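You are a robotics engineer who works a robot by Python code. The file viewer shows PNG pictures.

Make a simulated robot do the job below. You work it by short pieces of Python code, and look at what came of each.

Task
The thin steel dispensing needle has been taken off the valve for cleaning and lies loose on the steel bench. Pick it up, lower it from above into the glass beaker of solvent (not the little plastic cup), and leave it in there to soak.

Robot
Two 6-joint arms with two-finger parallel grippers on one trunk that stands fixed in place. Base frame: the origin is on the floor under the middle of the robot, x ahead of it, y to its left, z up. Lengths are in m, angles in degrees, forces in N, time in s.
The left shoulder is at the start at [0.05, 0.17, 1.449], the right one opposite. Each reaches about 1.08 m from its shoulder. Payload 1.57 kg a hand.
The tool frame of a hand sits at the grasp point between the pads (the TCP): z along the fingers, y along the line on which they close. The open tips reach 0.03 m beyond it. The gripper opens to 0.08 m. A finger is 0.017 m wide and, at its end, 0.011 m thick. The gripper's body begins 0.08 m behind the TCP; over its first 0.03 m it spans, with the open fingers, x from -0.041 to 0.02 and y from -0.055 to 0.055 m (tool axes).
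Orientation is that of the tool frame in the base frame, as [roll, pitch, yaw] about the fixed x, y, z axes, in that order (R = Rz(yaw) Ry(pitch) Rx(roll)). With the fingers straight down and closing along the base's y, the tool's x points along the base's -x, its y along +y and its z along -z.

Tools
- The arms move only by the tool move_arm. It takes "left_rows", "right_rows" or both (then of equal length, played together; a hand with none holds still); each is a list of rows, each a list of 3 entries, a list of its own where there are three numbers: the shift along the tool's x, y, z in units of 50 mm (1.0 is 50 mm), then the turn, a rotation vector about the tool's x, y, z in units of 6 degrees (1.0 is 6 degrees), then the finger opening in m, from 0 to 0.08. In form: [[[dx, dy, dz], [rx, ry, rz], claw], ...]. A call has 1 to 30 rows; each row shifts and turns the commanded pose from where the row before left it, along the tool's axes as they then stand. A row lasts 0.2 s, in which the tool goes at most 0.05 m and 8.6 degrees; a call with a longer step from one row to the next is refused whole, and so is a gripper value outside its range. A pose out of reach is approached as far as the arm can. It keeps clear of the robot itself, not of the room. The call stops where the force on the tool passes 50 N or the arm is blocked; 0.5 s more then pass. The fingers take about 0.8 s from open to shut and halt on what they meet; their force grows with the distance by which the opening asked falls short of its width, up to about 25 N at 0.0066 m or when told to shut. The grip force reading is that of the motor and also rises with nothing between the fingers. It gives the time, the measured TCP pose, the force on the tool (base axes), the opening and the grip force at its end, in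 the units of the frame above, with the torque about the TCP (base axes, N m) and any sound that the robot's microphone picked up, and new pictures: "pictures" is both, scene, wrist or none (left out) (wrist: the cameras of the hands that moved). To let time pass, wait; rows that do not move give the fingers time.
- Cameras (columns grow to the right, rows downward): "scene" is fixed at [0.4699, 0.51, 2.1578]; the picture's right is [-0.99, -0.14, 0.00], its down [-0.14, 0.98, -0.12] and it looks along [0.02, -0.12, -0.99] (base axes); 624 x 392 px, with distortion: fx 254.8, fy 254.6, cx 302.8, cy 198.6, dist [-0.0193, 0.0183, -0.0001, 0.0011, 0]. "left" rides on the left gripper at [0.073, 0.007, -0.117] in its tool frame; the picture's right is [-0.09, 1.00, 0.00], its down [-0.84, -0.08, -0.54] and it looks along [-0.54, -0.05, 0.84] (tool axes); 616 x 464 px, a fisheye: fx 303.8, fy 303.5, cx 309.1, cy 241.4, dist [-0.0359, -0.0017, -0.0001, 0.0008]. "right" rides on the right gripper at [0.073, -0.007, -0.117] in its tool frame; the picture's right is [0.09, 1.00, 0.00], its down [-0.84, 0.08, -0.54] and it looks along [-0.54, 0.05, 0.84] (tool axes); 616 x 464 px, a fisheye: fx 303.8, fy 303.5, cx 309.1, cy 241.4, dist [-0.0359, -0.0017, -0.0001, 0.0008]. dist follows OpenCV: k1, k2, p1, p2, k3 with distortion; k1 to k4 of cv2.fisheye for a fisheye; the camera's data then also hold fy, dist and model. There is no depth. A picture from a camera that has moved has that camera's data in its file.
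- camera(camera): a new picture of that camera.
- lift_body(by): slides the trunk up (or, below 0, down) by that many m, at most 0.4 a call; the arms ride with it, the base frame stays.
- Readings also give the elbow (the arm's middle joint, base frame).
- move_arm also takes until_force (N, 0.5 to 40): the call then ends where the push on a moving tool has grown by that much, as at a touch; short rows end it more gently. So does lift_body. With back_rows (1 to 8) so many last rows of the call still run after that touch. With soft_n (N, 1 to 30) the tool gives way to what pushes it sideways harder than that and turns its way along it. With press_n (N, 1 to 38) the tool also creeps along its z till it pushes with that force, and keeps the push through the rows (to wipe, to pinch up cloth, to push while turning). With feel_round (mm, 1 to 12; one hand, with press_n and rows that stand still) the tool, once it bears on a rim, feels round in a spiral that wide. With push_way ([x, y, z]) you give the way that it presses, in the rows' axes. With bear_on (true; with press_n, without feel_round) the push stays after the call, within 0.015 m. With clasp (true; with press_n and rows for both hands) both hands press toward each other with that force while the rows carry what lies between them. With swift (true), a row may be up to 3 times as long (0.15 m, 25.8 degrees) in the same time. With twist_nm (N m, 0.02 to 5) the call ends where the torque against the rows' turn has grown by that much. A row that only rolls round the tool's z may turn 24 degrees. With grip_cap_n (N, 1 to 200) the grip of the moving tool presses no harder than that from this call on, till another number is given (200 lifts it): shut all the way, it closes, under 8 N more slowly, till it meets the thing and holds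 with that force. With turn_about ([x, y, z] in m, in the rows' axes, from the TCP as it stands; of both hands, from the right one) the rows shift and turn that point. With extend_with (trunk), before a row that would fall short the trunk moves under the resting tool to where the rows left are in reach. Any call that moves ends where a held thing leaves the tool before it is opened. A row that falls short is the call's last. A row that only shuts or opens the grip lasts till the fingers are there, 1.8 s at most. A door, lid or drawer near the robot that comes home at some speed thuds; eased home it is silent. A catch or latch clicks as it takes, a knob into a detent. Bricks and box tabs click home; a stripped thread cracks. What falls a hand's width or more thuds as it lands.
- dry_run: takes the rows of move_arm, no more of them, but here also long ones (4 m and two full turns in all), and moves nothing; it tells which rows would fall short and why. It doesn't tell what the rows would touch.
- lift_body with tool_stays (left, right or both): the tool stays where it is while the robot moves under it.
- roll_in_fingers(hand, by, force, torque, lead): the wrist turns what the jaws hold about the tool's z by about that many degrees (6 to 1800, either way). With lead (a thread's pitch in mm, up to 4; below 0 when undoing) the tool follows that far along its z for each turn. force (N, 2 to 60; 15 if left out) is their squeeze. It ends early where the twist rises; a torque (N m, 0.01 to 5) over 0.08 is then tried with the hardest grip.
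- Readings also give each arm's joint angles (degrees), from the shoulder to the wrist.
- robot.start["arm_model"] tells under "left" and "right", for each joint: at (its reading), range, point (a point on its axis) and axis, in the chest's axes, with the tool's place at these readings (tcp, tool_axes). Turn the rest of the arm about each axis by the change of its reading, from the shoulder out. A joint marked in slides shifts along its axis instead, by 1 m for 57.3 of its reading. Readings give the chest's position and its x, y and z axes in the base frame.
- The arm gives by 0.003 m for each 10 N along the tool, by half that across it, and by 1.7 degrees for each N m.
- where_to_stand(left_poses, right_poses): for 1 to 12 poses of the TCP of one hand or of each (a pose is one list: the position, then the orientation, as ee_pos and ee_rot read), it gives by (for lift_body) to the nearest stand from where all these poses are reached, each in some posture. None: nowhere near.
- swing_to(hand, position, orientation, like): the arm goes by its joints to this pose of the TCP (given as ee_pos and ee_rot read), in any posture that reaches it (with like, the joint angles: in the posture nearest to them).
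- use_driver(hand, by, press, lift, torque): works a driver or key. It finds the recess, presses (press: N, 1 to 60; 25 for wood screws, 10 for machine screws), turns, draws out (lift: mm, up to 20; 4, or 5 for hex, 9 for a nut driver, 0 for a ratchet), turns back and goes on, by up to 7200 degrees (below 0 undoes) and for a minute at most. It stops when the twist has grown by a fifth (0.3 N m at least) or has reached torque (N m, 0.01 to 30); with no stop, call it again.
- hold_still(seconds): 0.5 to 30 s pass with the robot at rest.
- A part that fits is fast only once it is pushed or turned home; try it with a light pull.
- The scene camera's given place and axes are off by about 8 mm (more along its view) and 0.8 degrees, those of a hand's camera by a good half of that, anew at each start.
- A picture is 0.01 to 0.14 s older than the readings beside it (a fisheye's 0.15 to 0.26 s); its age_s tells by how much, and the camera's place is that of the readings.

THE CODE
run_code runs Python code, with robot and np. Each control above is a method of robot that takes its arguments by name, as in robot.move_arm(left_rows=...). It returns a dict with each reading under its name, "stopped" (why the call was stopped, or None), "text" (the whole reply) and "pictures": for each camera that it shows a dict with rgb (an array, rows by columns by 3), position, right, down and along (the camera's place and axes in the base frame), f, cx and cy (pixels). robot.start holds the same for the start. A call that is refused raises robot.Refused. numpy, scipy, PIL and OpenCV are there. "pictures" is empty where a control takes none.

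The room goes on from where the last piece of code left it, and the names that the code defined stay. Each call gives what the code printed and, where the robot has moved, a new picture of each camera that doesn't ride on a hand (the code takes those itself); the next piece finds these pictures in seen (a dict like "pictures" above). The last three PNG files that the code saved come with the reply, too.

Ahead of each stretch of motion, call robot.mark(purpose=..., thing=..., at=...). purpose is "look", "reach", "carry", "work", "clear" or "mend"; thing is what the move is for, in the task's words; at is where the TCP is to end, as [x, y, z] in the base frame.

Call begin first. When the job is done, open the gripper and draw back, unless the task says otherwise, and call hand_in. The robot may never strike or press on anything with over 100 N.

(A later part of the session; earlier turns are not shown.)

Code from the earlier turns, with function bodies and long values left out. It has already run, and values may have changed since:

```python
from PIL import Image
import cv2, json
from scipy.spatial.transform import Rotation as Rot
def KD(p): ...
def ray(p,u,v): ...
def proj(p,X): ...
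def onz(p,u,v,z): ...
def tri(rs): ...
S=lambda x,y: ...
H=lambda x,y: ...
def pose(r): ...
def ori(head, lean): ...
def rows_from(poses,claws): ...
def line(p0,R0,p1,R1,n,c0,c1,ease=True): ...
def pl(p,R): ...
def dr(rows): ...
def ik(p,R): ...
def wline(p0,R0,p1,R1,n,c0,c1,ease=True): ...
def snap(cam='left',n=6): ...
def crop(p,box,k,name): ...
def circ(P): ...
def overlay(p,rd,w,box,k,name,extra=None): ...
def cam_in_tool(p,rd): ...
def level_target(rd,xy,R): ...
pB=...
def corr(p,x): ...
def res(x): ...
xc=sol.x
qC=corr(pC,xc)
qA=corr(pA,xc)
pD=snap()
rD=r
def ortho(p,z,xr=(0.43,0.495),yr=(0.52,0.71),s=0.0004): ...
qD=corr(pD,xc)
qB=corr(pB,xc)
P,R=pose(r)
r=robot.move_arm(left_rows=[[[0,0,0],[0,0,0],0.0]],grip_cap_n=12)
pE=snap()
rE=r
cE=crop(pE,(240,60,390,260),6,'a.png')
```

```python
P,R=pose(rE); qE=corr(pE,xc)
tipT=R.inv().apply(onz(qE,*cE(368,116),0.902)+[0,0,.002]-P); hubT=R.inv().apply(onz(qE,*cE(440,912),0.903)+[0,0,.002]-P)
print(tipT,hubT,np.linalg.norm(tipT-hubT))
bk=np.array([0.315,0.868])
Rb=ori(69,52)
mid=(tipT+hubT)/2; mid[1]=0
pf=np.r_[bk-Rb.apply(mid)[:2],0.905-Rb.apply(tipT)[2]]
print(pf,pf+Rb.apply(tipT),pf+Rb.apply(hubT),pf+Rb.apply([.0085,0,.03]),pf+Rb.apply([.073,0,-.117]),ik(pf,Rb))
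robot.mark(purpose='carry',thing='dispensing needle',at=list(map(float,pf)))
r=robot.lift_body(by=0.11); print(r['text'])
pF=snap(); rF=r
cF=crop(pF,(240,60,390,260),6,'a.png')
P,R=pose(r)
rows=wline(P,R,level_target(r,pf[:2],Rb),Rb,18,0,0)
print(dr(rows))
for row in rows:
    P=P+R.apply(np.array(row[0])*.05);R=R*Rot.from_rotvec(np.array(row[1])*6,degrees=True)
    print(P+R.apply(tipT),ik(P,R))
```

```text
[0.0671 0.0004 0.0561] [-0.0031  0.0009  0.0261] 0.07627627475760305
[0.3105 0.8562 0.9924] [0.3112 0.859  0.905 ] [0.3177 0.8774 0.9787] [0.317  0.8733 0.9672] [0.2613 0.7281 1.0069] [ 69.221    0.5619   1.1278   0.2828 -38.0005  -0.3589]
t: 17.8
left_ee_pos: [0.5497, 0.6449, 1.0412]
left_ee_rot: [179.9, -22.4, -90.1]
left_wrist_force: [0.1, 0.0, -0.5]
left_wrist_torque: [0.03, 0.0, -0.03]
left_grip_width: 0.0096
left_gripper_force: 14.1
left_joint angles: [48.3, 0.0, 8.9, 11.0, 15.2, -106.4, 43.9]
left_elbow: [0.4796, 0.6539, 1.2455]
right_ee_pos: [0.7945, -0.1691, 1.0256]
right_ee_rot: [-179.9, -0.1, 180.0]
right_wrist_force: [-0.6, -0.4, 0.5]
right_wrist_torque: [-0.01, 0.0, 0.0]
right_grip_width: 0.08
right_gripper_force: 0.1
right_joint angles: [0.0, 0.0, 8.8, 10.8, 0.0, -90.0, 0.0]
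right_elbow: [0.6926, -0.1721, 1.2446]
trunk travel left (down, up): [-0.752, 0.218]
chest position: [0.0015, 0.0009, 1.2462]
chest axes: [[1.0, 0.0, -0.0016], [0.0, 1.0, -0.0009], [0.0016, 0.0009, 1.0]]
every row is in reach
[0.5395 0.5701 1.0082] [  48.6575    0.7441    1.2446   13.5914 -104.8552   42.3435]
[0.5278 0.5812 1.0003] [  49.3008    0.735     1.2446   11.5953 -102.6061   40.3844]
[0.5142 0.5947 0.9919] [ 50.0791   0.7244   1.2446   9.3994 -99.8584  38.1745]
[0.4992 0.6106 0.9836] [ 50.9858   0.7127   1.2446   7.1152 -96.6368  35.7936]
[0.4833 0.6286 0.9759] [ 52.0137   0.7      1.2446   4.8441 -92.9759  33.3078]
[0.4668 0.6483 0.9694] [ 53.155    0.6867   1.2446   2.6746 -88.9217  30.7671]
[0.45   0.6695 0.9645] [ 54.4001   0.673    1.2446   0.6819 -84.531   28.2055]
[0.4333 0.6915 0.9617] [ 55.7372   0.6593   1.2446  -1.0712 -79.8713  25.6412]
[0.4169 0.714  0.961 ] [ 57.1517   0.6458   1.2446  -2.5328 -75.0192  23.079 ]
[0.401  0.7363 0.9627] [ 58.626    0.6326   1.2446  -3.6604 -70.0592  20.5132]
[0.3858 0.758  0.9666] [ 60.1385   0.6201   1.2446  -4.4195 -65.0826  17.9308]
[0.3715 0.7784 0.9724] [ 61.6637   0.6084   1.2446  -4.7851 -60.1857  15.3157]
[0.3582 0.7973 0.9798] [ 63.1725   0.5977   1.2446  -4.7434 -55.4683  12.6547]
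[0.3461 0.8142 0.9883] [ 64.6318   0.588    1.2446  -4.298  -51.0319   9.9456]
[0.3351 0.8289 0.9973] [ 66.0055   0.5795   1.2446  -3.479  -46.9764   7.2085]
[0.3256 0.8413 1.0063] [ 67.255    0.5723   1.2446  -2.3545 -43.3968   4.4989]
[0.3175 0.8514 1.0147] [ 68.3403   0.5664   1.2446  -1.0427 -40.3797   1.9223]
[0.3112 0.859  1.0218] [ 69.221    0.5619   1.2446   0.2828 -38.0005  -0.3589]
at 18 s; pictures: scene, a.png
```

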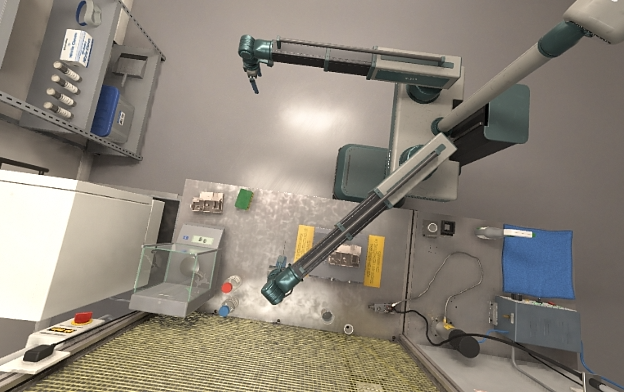

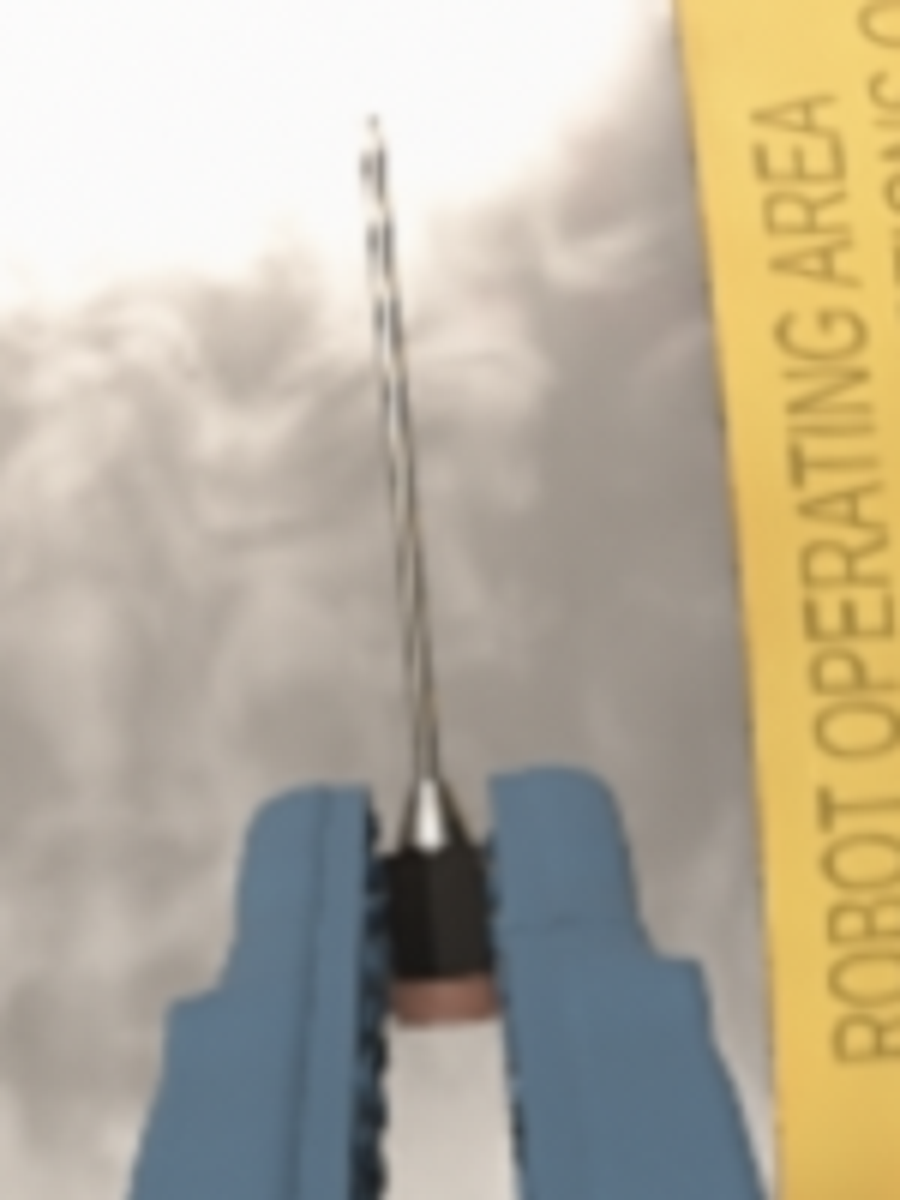

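```python
robot.mark(purpose='carry',thing='dispensing needle',at=list(map(float,pf)))
r=robot.move_arm(left_rows=rows); print(r['text'])
pG=snap(); rG=r
Image.fromarray(pG['rgb']).resize((1232,928),Image.BICUBIC).save('a.png')
sG=snap('scene'); crop(sG,(295,275,375,345),14,'b.png')
```

```text
t: 21.8
left_ee_pos: [0.3106, 0.8574, 1.1094]
left_ee_rot: [180.0, 52.1, -111.2]
left_wrist_force: [-0.3, 0.9, -1.0]
left_wrist_torque: [0.0, -0.03, 0.0]
left_grip_width: 0.0096
left_gripper_force: 13.7
left_joint angles: [69.4, 0.0, 3.6, 5.6, 0.6, -37.8, -0.8]
left_elbow: [0.2117, 0.5985, 1.2471]
right_ee_pos: [0.7942, -0.1691, 1.026]
right_ee_rot: [-180.0, -0.1, 180.0]
right_wrist_force: [-1.2, -0.2, 0.6]
right_wrist_torque: [0.03, 0.0, -0.01]
right_grip_width: 0.08
right_gripper_force: 0.1
right_joint angles: [0.0, 0.0, 8.8, 10.8, 0.0, -90.1, 0.0]
right_elbow: [0.6926, -0.1721, 1.2446]
left joints allow a turn about the tool's z of: [170.0, -170.0]
trunk travel left (down, up): [-0.752, 0.218]
chest position: [0.0009, 0.0011, 1.2466]
chest axes: [[1.0, 0.0, -0.001], [0.0, 1.0, -0.0008], [0.001, 0.0008, 1.0]]
at 22 s; pictures: scene, a.png, b.png
```

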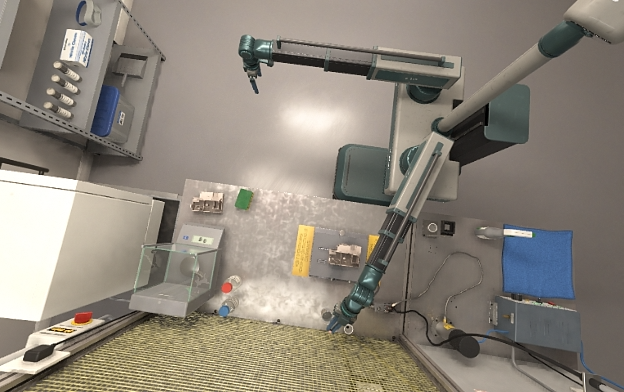

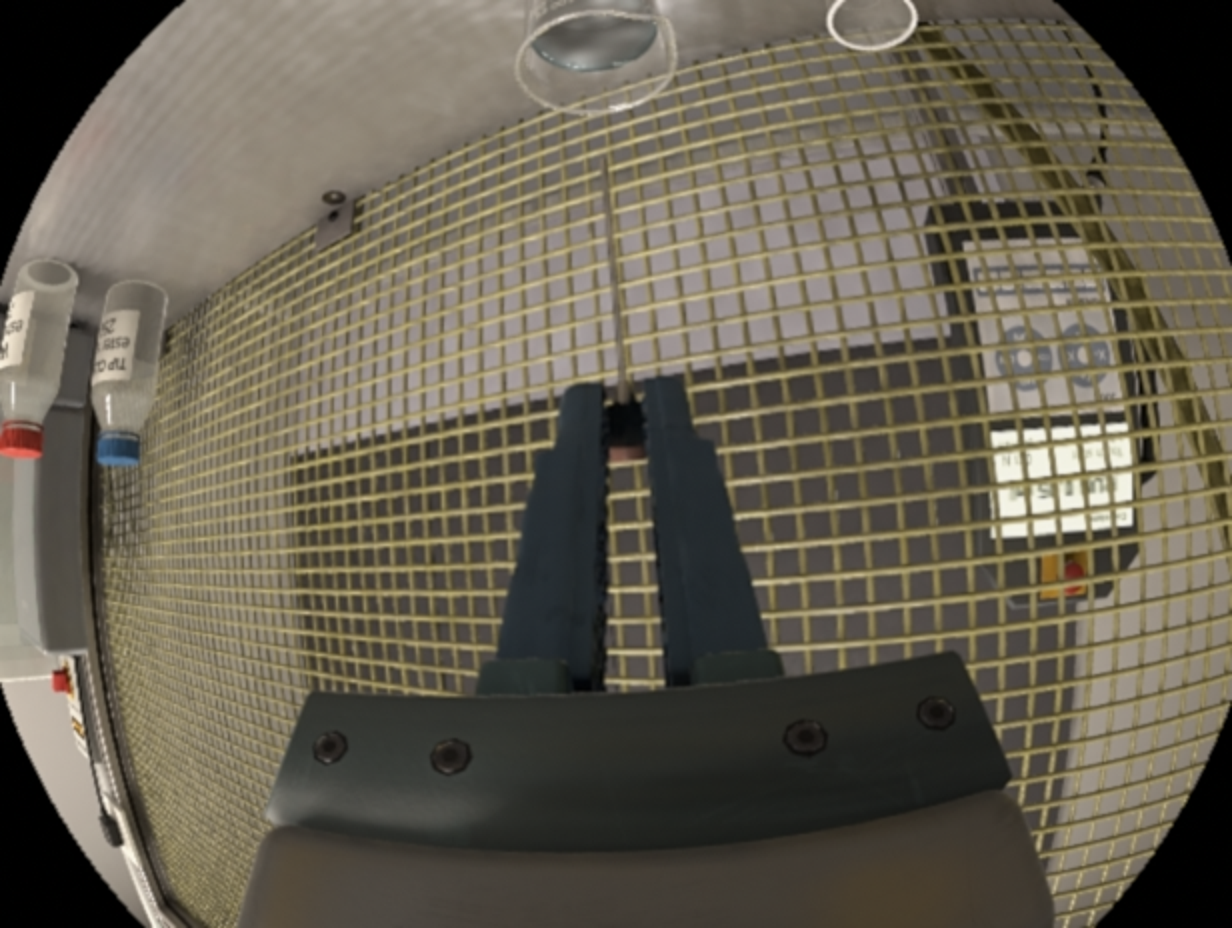

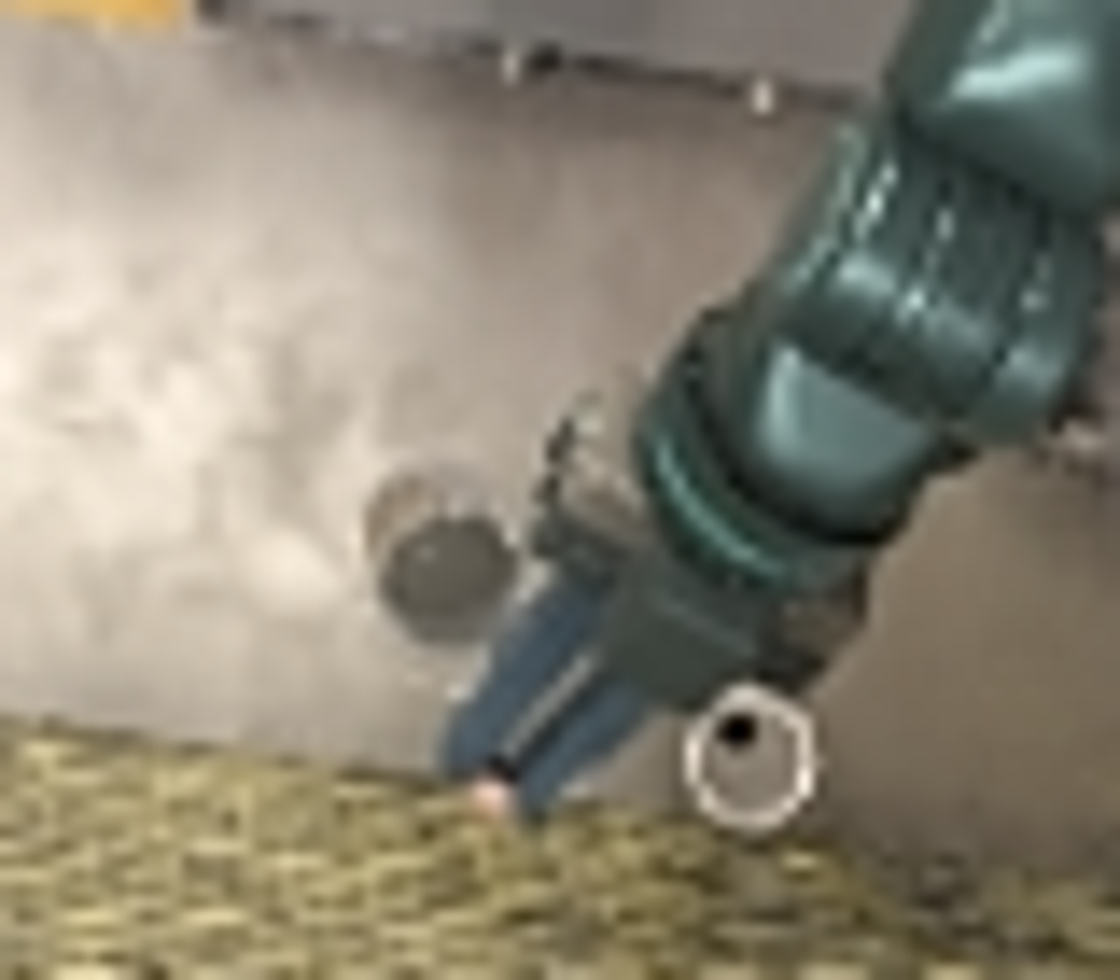

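```python
cG=crop(pG,(245,0,355,95),11,'a.png')
qG=corr(pG,xc)
rimG=[H(*q) for q in [(517,68),(527,38),(556,18),(600,11),(645,14),(675,48),(665,84),(630,106),(590,113),(550,107),(526,90)]]
for z in (.96,.965,.97,.975): print(z,circ(np.array([onz(qG,*q,z) for q in rimG])))
P,R=pose(rG);print(P+R.apply(tipT),P+R.apply(hubT),proj(qG,P+R.apply(tipT)),cam_in_tool(qG,rG))
```

```text
0.96 (array([0.3194, 0.8828]), np.float64(0.02933342012995647), np.float64(0.0006865801238976732))
0.965 (array([0.3176, 0.8782]), np.float64(0.028448315175075147), np.float64(0.0006658632941898031))
0.97 (array([0.3157, 0.8736]), np.float64(0.027563210220195113), np.float64(0.0006451464644818962))
0.975 (array([0.3138, 0.869 ]), np.float64(0.02667810526530193), np.float64(0.0006244296347740254))
[0.3114 0.8604 1.022 ] [0.3179 0.8787 1.0958] [[299.7329  76.6327]] (array([ 0.0716,  0.0045, -0.1185]), array([-0.5441, -0.0409,  0.838 ]), array([-0.0876,  0.9962, -0.0082]))
at 22 s; pictures: a.png
```

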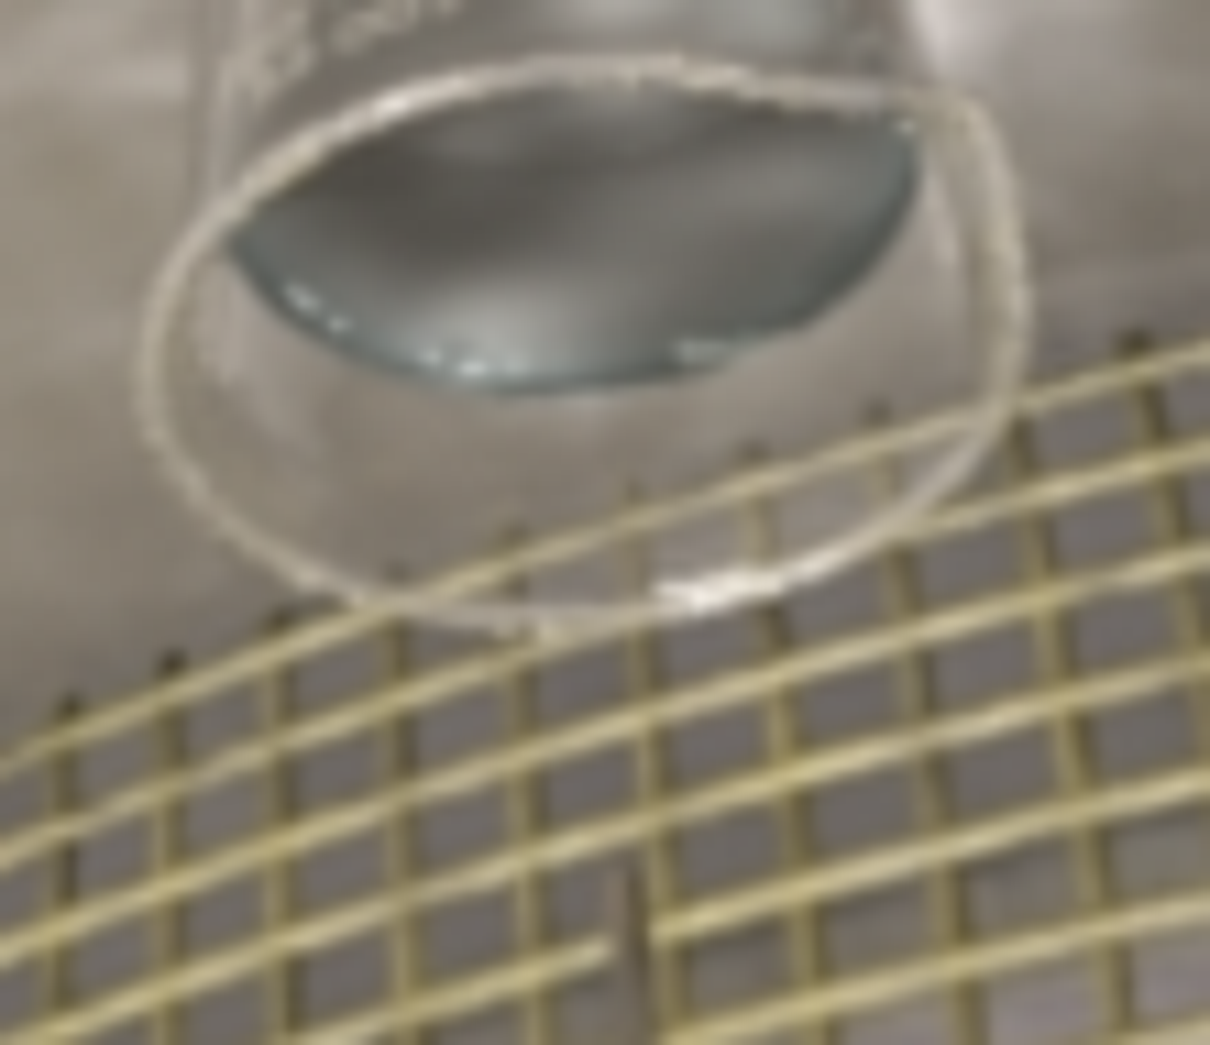

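```python
robot.mark(purpose='carry',thing='dispensing needle',at=[0.3106,0.8574,0.994])
r=robot.lift_body(by=-0.097); print(r['text'])
pH=snap(); rH=r; qH=corr(pH,xc)
Image.fromarray(pH['rgb']).resize((1232,928),Image.BICUBIC).save('a.png')
cH=crop(pH,(220,10,390,240),5,'b.png')
P,R=pose(r);print(P+R.apply(tipT),P+R.apply([.0085,0,.03]))
```

```text
t: 23.4
left_ee_pos: [0.3112, 0.8572, 1.014]
left_ee_rot: [180.0, 52.1, -111.1]
left_wrist_force: [-0.3, 0.1, -0.1]
left_wrist_torque: [-0.01, -0.01, 0.0]
left_grip_width: 0.0096
left_gripper_force: 13.5
left_joint angles: [69.3, 0.0, 3.6, 5.6, 0.5, -37.8, -0.6]
left_elbow: [0.2123, 0.5996, 1.1511]
right_ee_pos: [0.7937, -0.1693, 0.9276]
right_ee_rot: [-180.0, -0.1, 180.0]
right_wrist_force: [0.2, -0.2, -0.1]
right_wrist_torque: [0.0, 0.03, 0.01]
right_grip_width: 0.08
right_gripper_force: 0.0
right_joint angles: [0.0, 0.0, 8.8, 10.8, 0.0, -90.1, 0.0]
right_elbow: [0.6959, -0.1707, 1.1476]
trunk travel left (down, up): [-0.655, 0.315]
chest position: [0.0027, 0.0011, 1.1493]
chest axes: [[1.0, 0.0, -0.0009], [0.0, 1.0, -0.0008], [0.0009, 0.0008, 1.0]]
[0.312  0.8602 0.9266] [0.3178 0.8744 0.9889]
at 23 s; pictures: scene, a.png, b.png
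```

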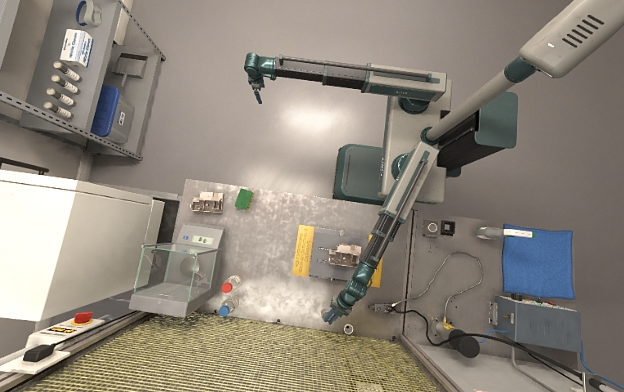

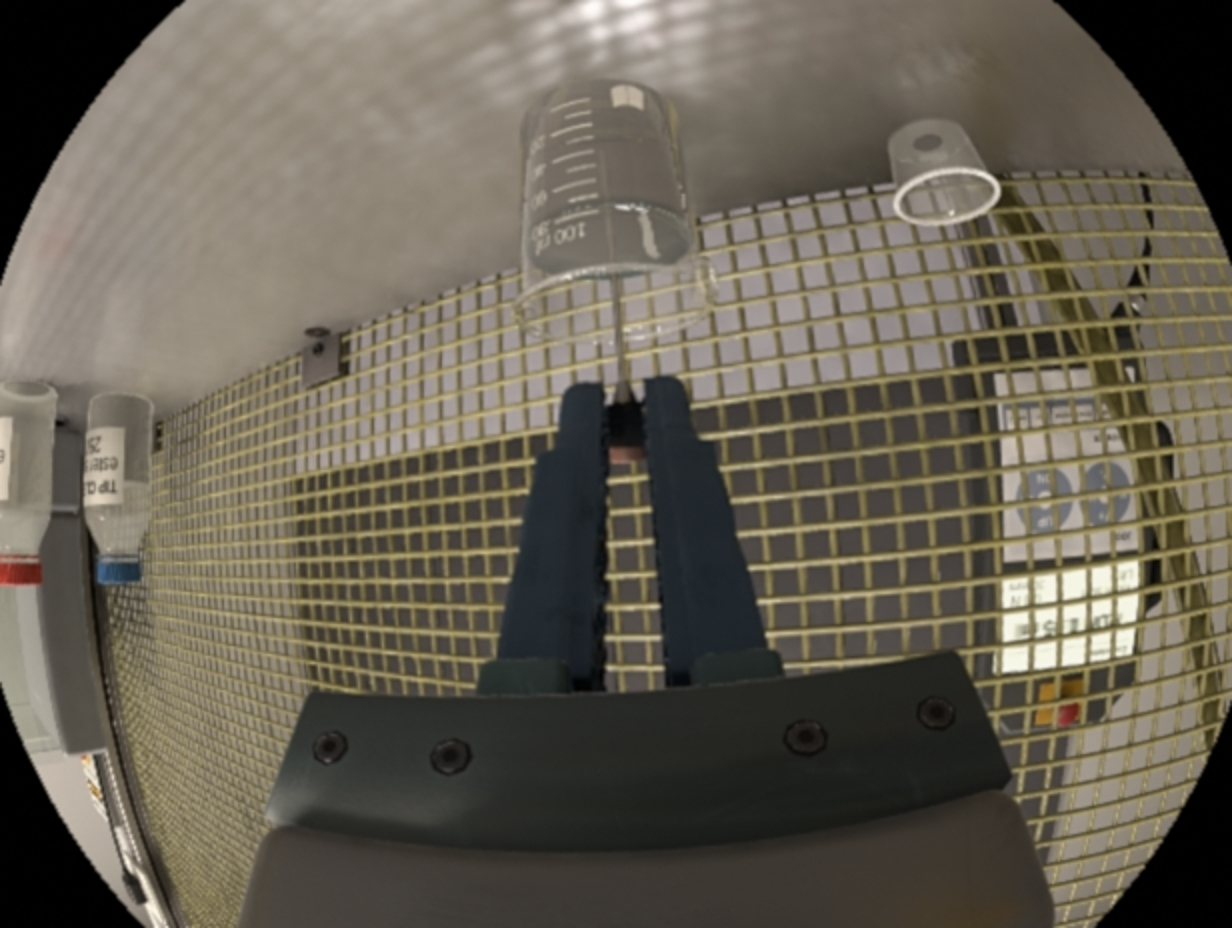

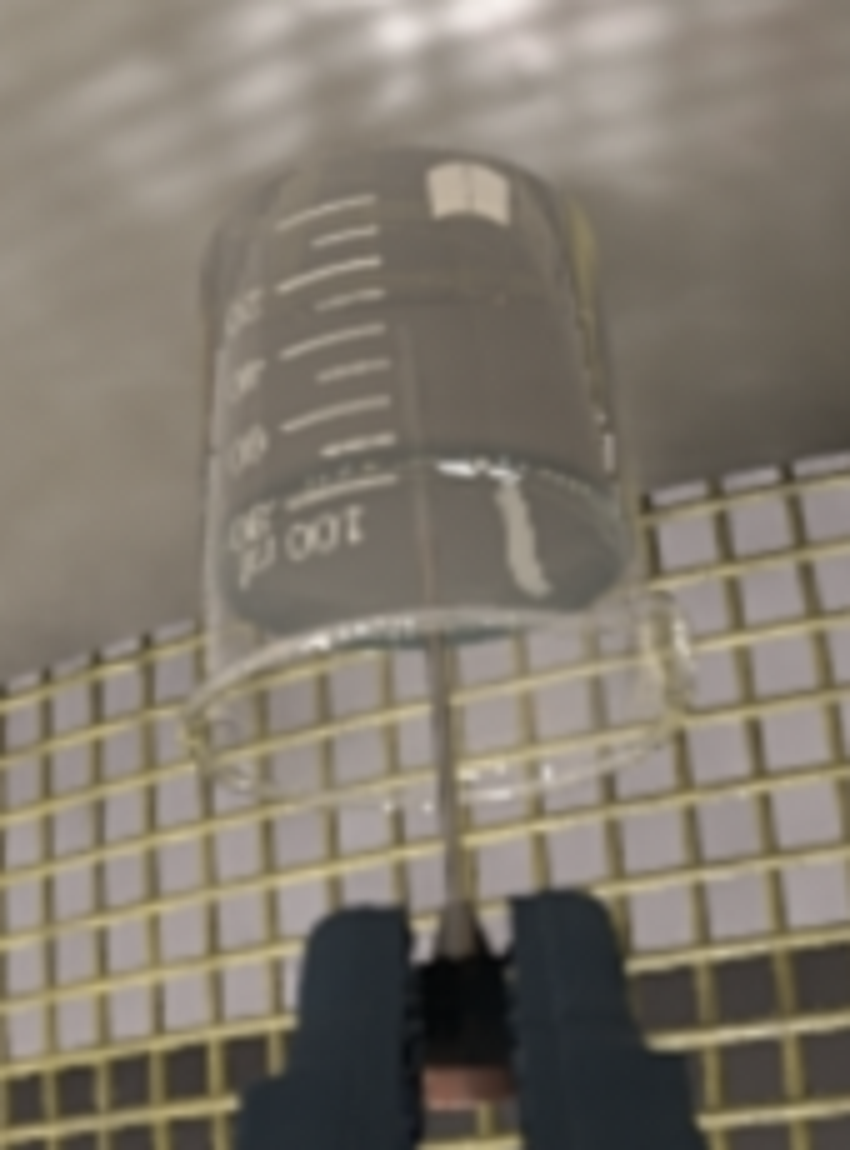

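```python
robot.mark(purpose='carry',thing='dispensing needle',at=[0.311,0.857,0.993])
r=robot.lift_body(by=-0.020,until_force=2); print(r['text'])
pI=snap(); rI=r
cI=crop(pI,(220,10,390,240),5,'b.png')
P,R=pose(r);print(P+R.apply(tipT),P+R.apply([.0085,0,.03]))
```

```text
t: 25.1
left_ee_pos: [0.3114, 0.8567, 0.994]
left_ee_rot: [179.9, 52.2, -111.1]
left_wrist_force: [0.6, 0.5, -0.5]
left_wrist_torque: [0.01, -0.03, 0.01]
left_grip_width: 0.0096
left_gripper_force: 13.4
left_joint angles: [69.4, 0.0, 3.6, 5.5, 0.5, -37.8, -0.6]
left_elbow: [0.214, 0.5976, 1.1273]
right_ee_pos: [0.7931, -0.1684, 0.9103]
right_ee_rot: [-179.9, -0.1, 180.0]
right_wrist_force: [-0.3, -0.8, 0.3]
right_wrist_torque: [0.01, 0.01, 0.0]
right_grip_width: 0.08
right_gripper_force: 0.0
right_joint angles: [0.0, 0.0, 8.8, 10.8, 0.0, -90.1, 0.0]
right_elbow: [0.6918, -0.168, 1.1311]
trunk travel left (down, up): [-0.635, 0.335]
chest position: [0.0028, 0.0009, 1.1295]
chest axes: [[1.0, 0.0, -0.0011], [0.0, 1.0, -0.0008], [0.0011, 0.0008, 1.0]]
[0.3121 0.8599 0.9066] [0.318  0.874  0.9689]
at 25 s; pictures: scene, b.png
```

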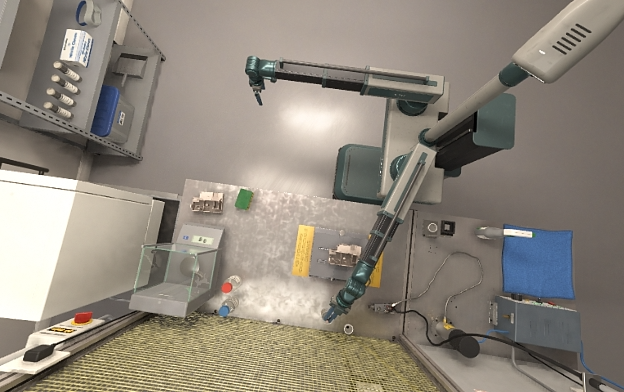

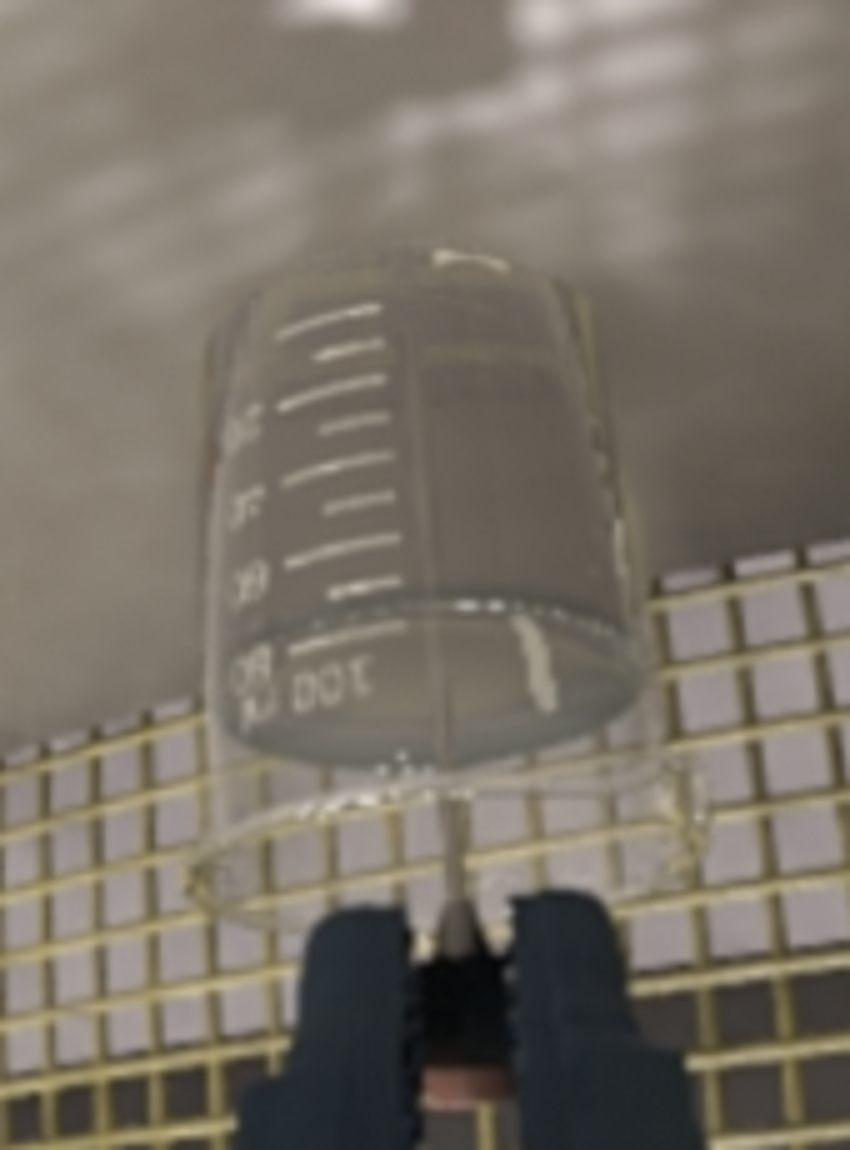

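```python
robot.mark(purpose='clear',thing='dispensing needle',at=list(r['left_ee_pos']))
r=robot.move_arm(left_rows=[[[0,0,0],[0,0,0],0.018]]); print(r['text'])
pJ=snap(); rJ=r
cJ=crop(pJ,(220,10,390,240),5,'b.png')
```

```text
t: 25.9
left_ee_pos: [0.3108, 0.8573, 0.9928]
left_ee_rot: [179.8, 52.0, -111.2]
left_wrist_force: [0.0, 1.0, -0.5]
left_mean force: [-0.03, -0.18, -0.09]
left_wrist_torque: [0.0, -0.03, 0.01]
left_grip_width: 0.0181
left_gripper_force: 0.1
left_joint angles: [69.4, 0.0, 3.6, 5.6, 0.4, -38.0, -0.7]
left_elbow: [0.2151, 0.5975, 1.1311]
right_ee_pos: [0.793, -0.1685, 0.9104]
right_ee_rot: [-180.0, -0.1, 180.0]
right_wrist_force: [-0.3, -0.6, 0.2]
right_mean force: [-0.01, 0.06, 0.07]
right_wrist_torque: [0.0, -0.01, 0.0]
right_grip_width: 0.08
right_gripper_force: 0.1
right_joint angles: [0.0, 0.0, 8.8, 10.8, 0.0, -90.1, 0.0]
right_elbow: [0.6918, -0.168, 1.1311]
left joints allow a turn about the tool's z of: [170.0, -170.0]
trunk travel left (down, up): [-0.635, 0.335]
chest position: [0.0028, 0.0009, 1.1296]
chest axes: [[1.0, 0.0, -0.001], [0.0, 1.0, -0.0008], [0.001, 0.0008, 1.0]]
at 26 s; pictures: scene, b.png
```

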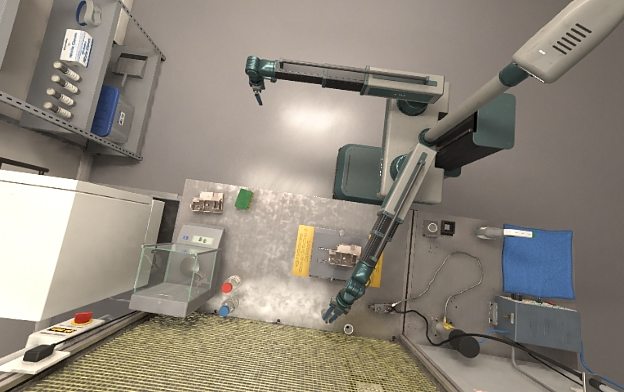

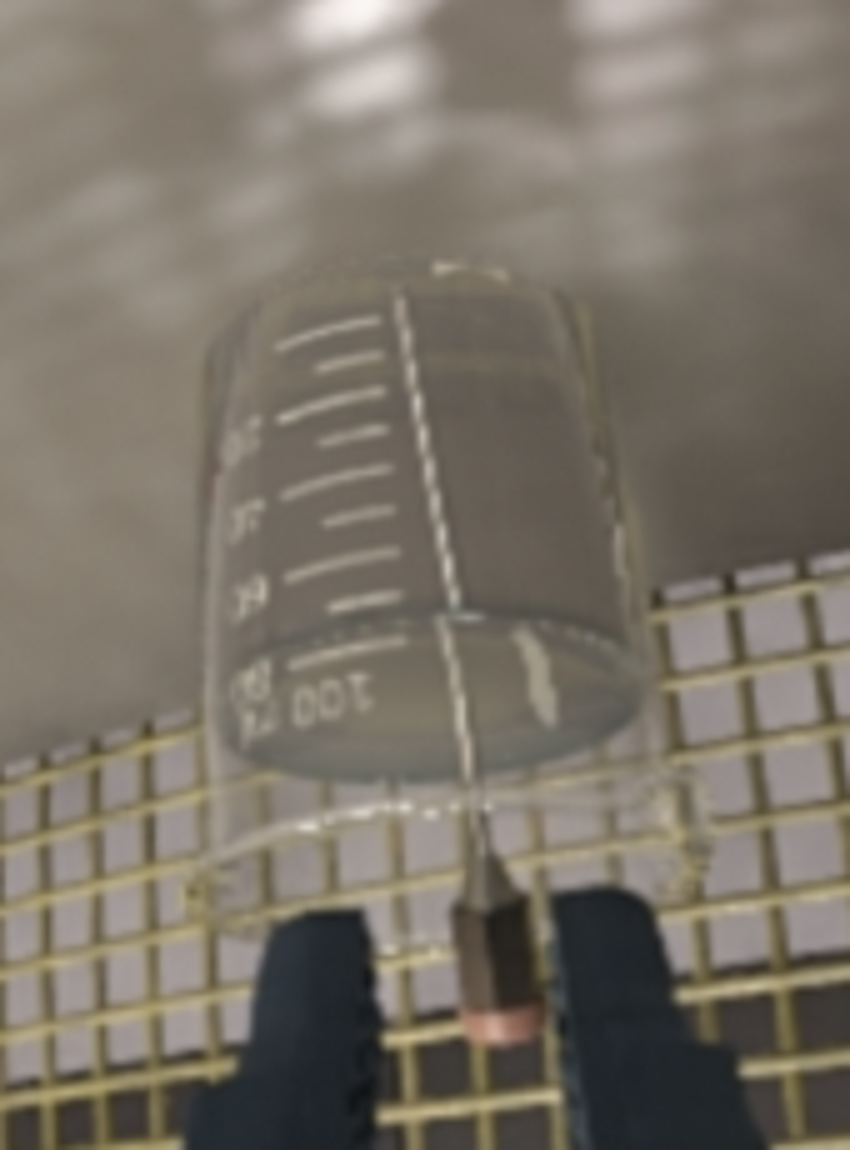

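```python
P,R=pose(r); back=-0.07*np.array([np.cos(np.radians(69)),np.sin(np.radians(69)),0])
robot.mark(purpose='clear',thing='dispensing needle',at=list(map(float,P+back+[0,0,.09])))
r=robot.lift_body(by=0.09); print(r['stopped'],r['left_ee_pos'])
P,R=pose(r)
r=robot.move_arm(left_rows=line(P,R,P+back,R,5,.018,.08)); print(r['text'])
pK=snap(); rK=r
Image.fromarray(pK['rgb']).resize((1232,928),Image.BICUBIC).save('a.png')
cK=crop(pK,(245,20,365,150),8,'b.png')
sK=snap('scene'); crop(sK,(305,295,365,345),20,'c.png')
```

```text
None [0.3107, 0.8577, 1.0829]
t: 29.0
left_ee_pos: [0.2847, 0.7905, 1.0828]
left_ee_rot: [179.6, 52.0, -111.4]
left_wrist_force: [0.7, 0.2, -0.2]
left_wrist_torque: [0.02, 0.01, 0.0]
left_grip_width: 0.08
left_gripper_force: 0.1
left_joint angles: [69.4, 0.0, 1.6, 3.5, 0.3, -37.9, -0.6]
left_elbow: [0.1888, 0.5343, 1.22]
right_ee_pos: [0.7941, -0.1707, 0.9981]
right_ee_rot: [-180.0, -0.1, 180.0]
right_wrist_force: [0.0, -1.2, 0.8]
right_wrist_torque: [0.03, 0.02, 0.0]
right_grip_width: 0.08
right_gripper_force: 0.1
right_joint angles: [0.0, 0.0, 8.8, 10.8, 0.0, -90.1, 0.0]
right_elbow: [0.6934, -0.1692, 1.2202]
left joints allow a turn about the tool's z of: [170.0, -170.0]
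trunk travel left (down, up): [-0.725, 0.245]
chest position: [0.0006, 0.0014, 1.2193]
chest axes: [[1.0, 0.0, -0.001], [0.0, 1.0, -0.0007], [0.001, 0.0007, 1.0]]
at 29 s; pictures: scene, a.png, b.png, c.png
```

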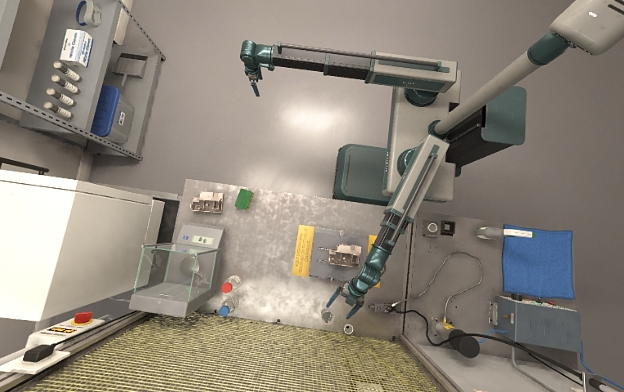

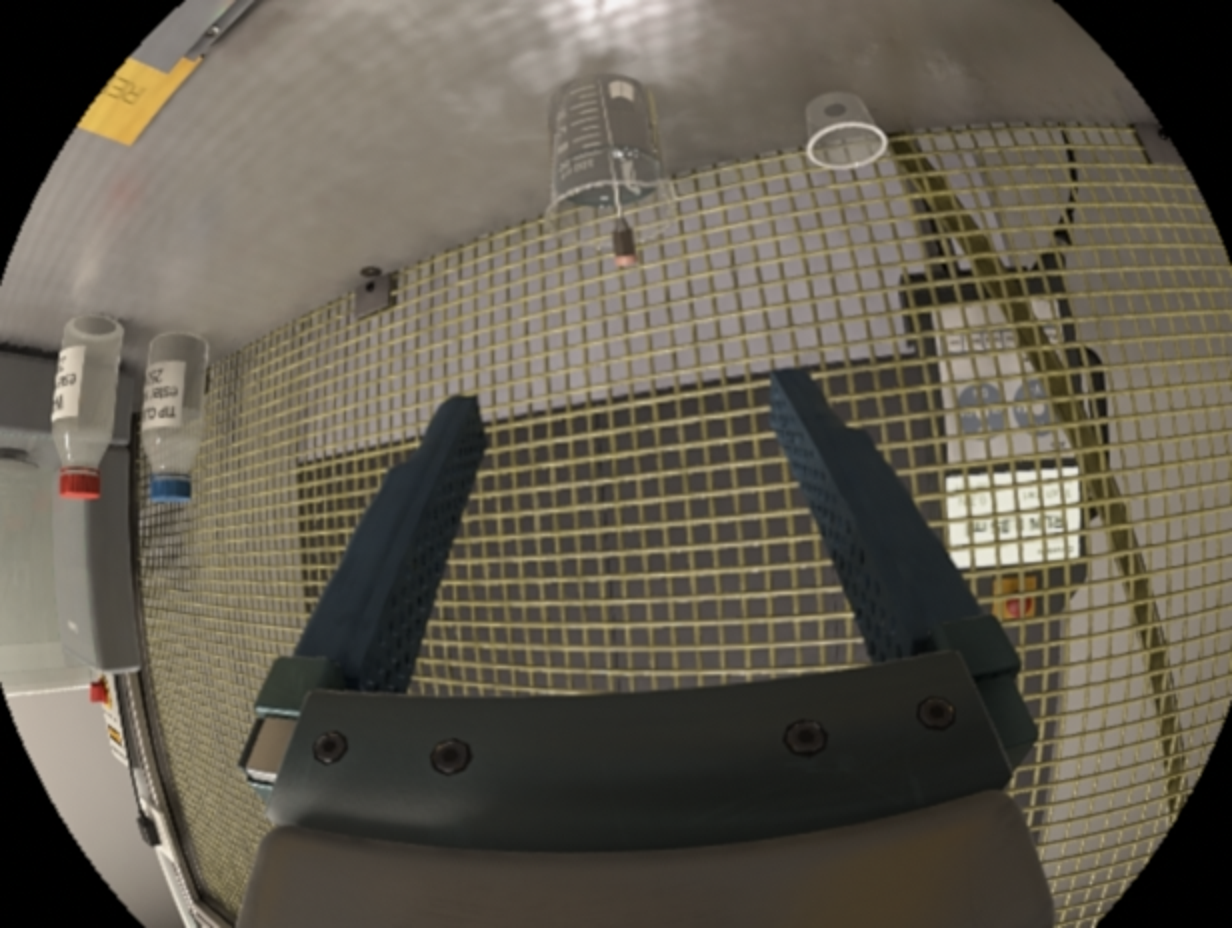

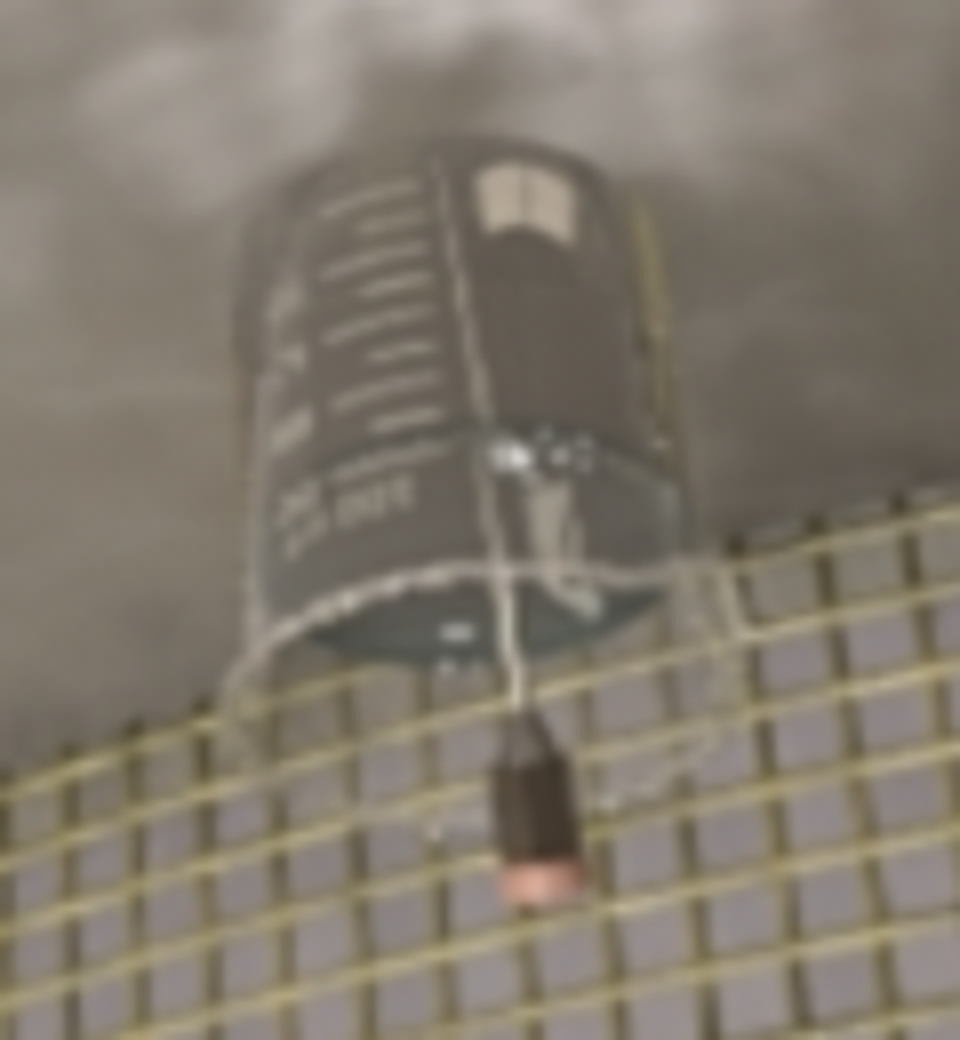

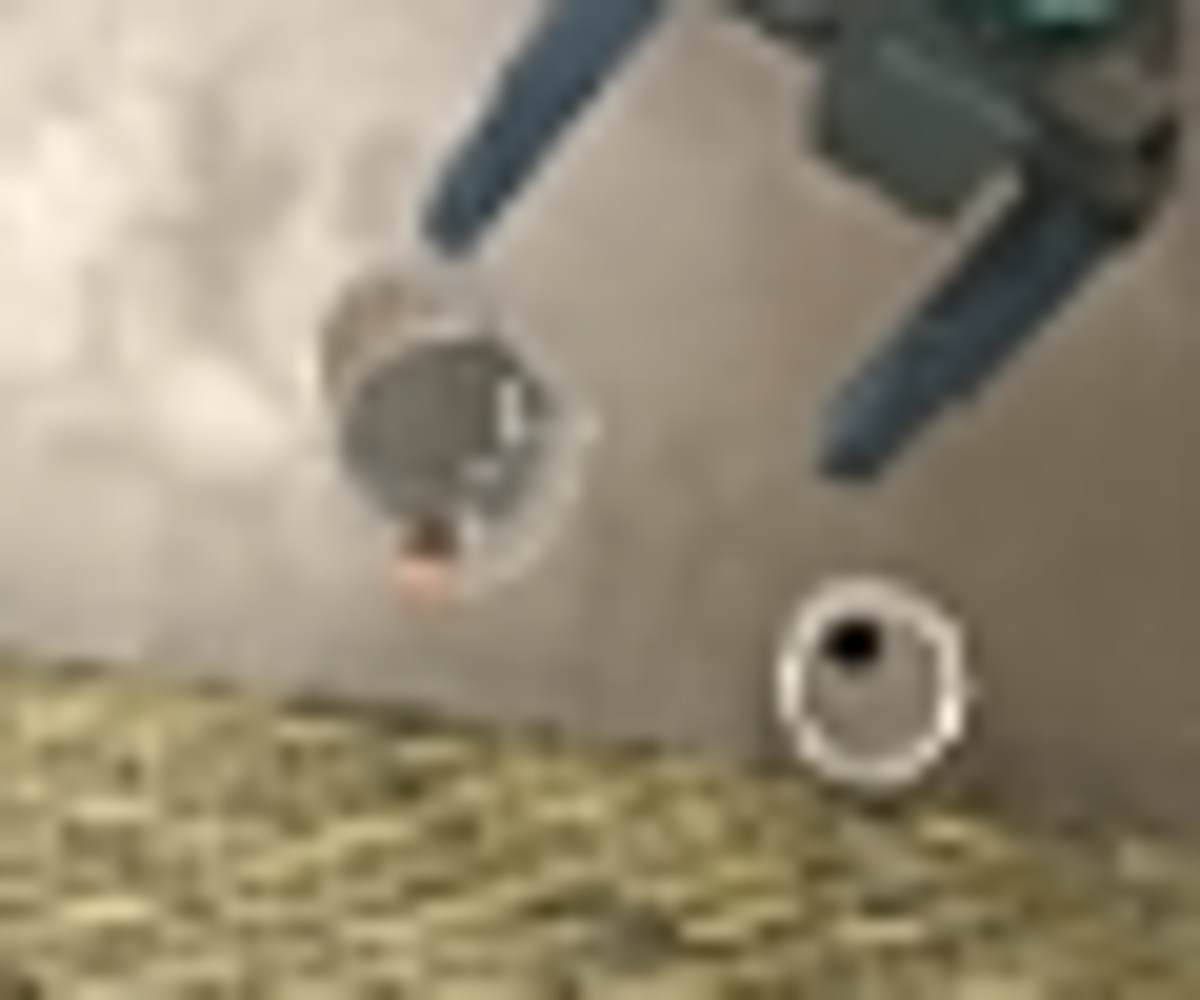

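Request:
hand_in()

```text
Handed in.
```

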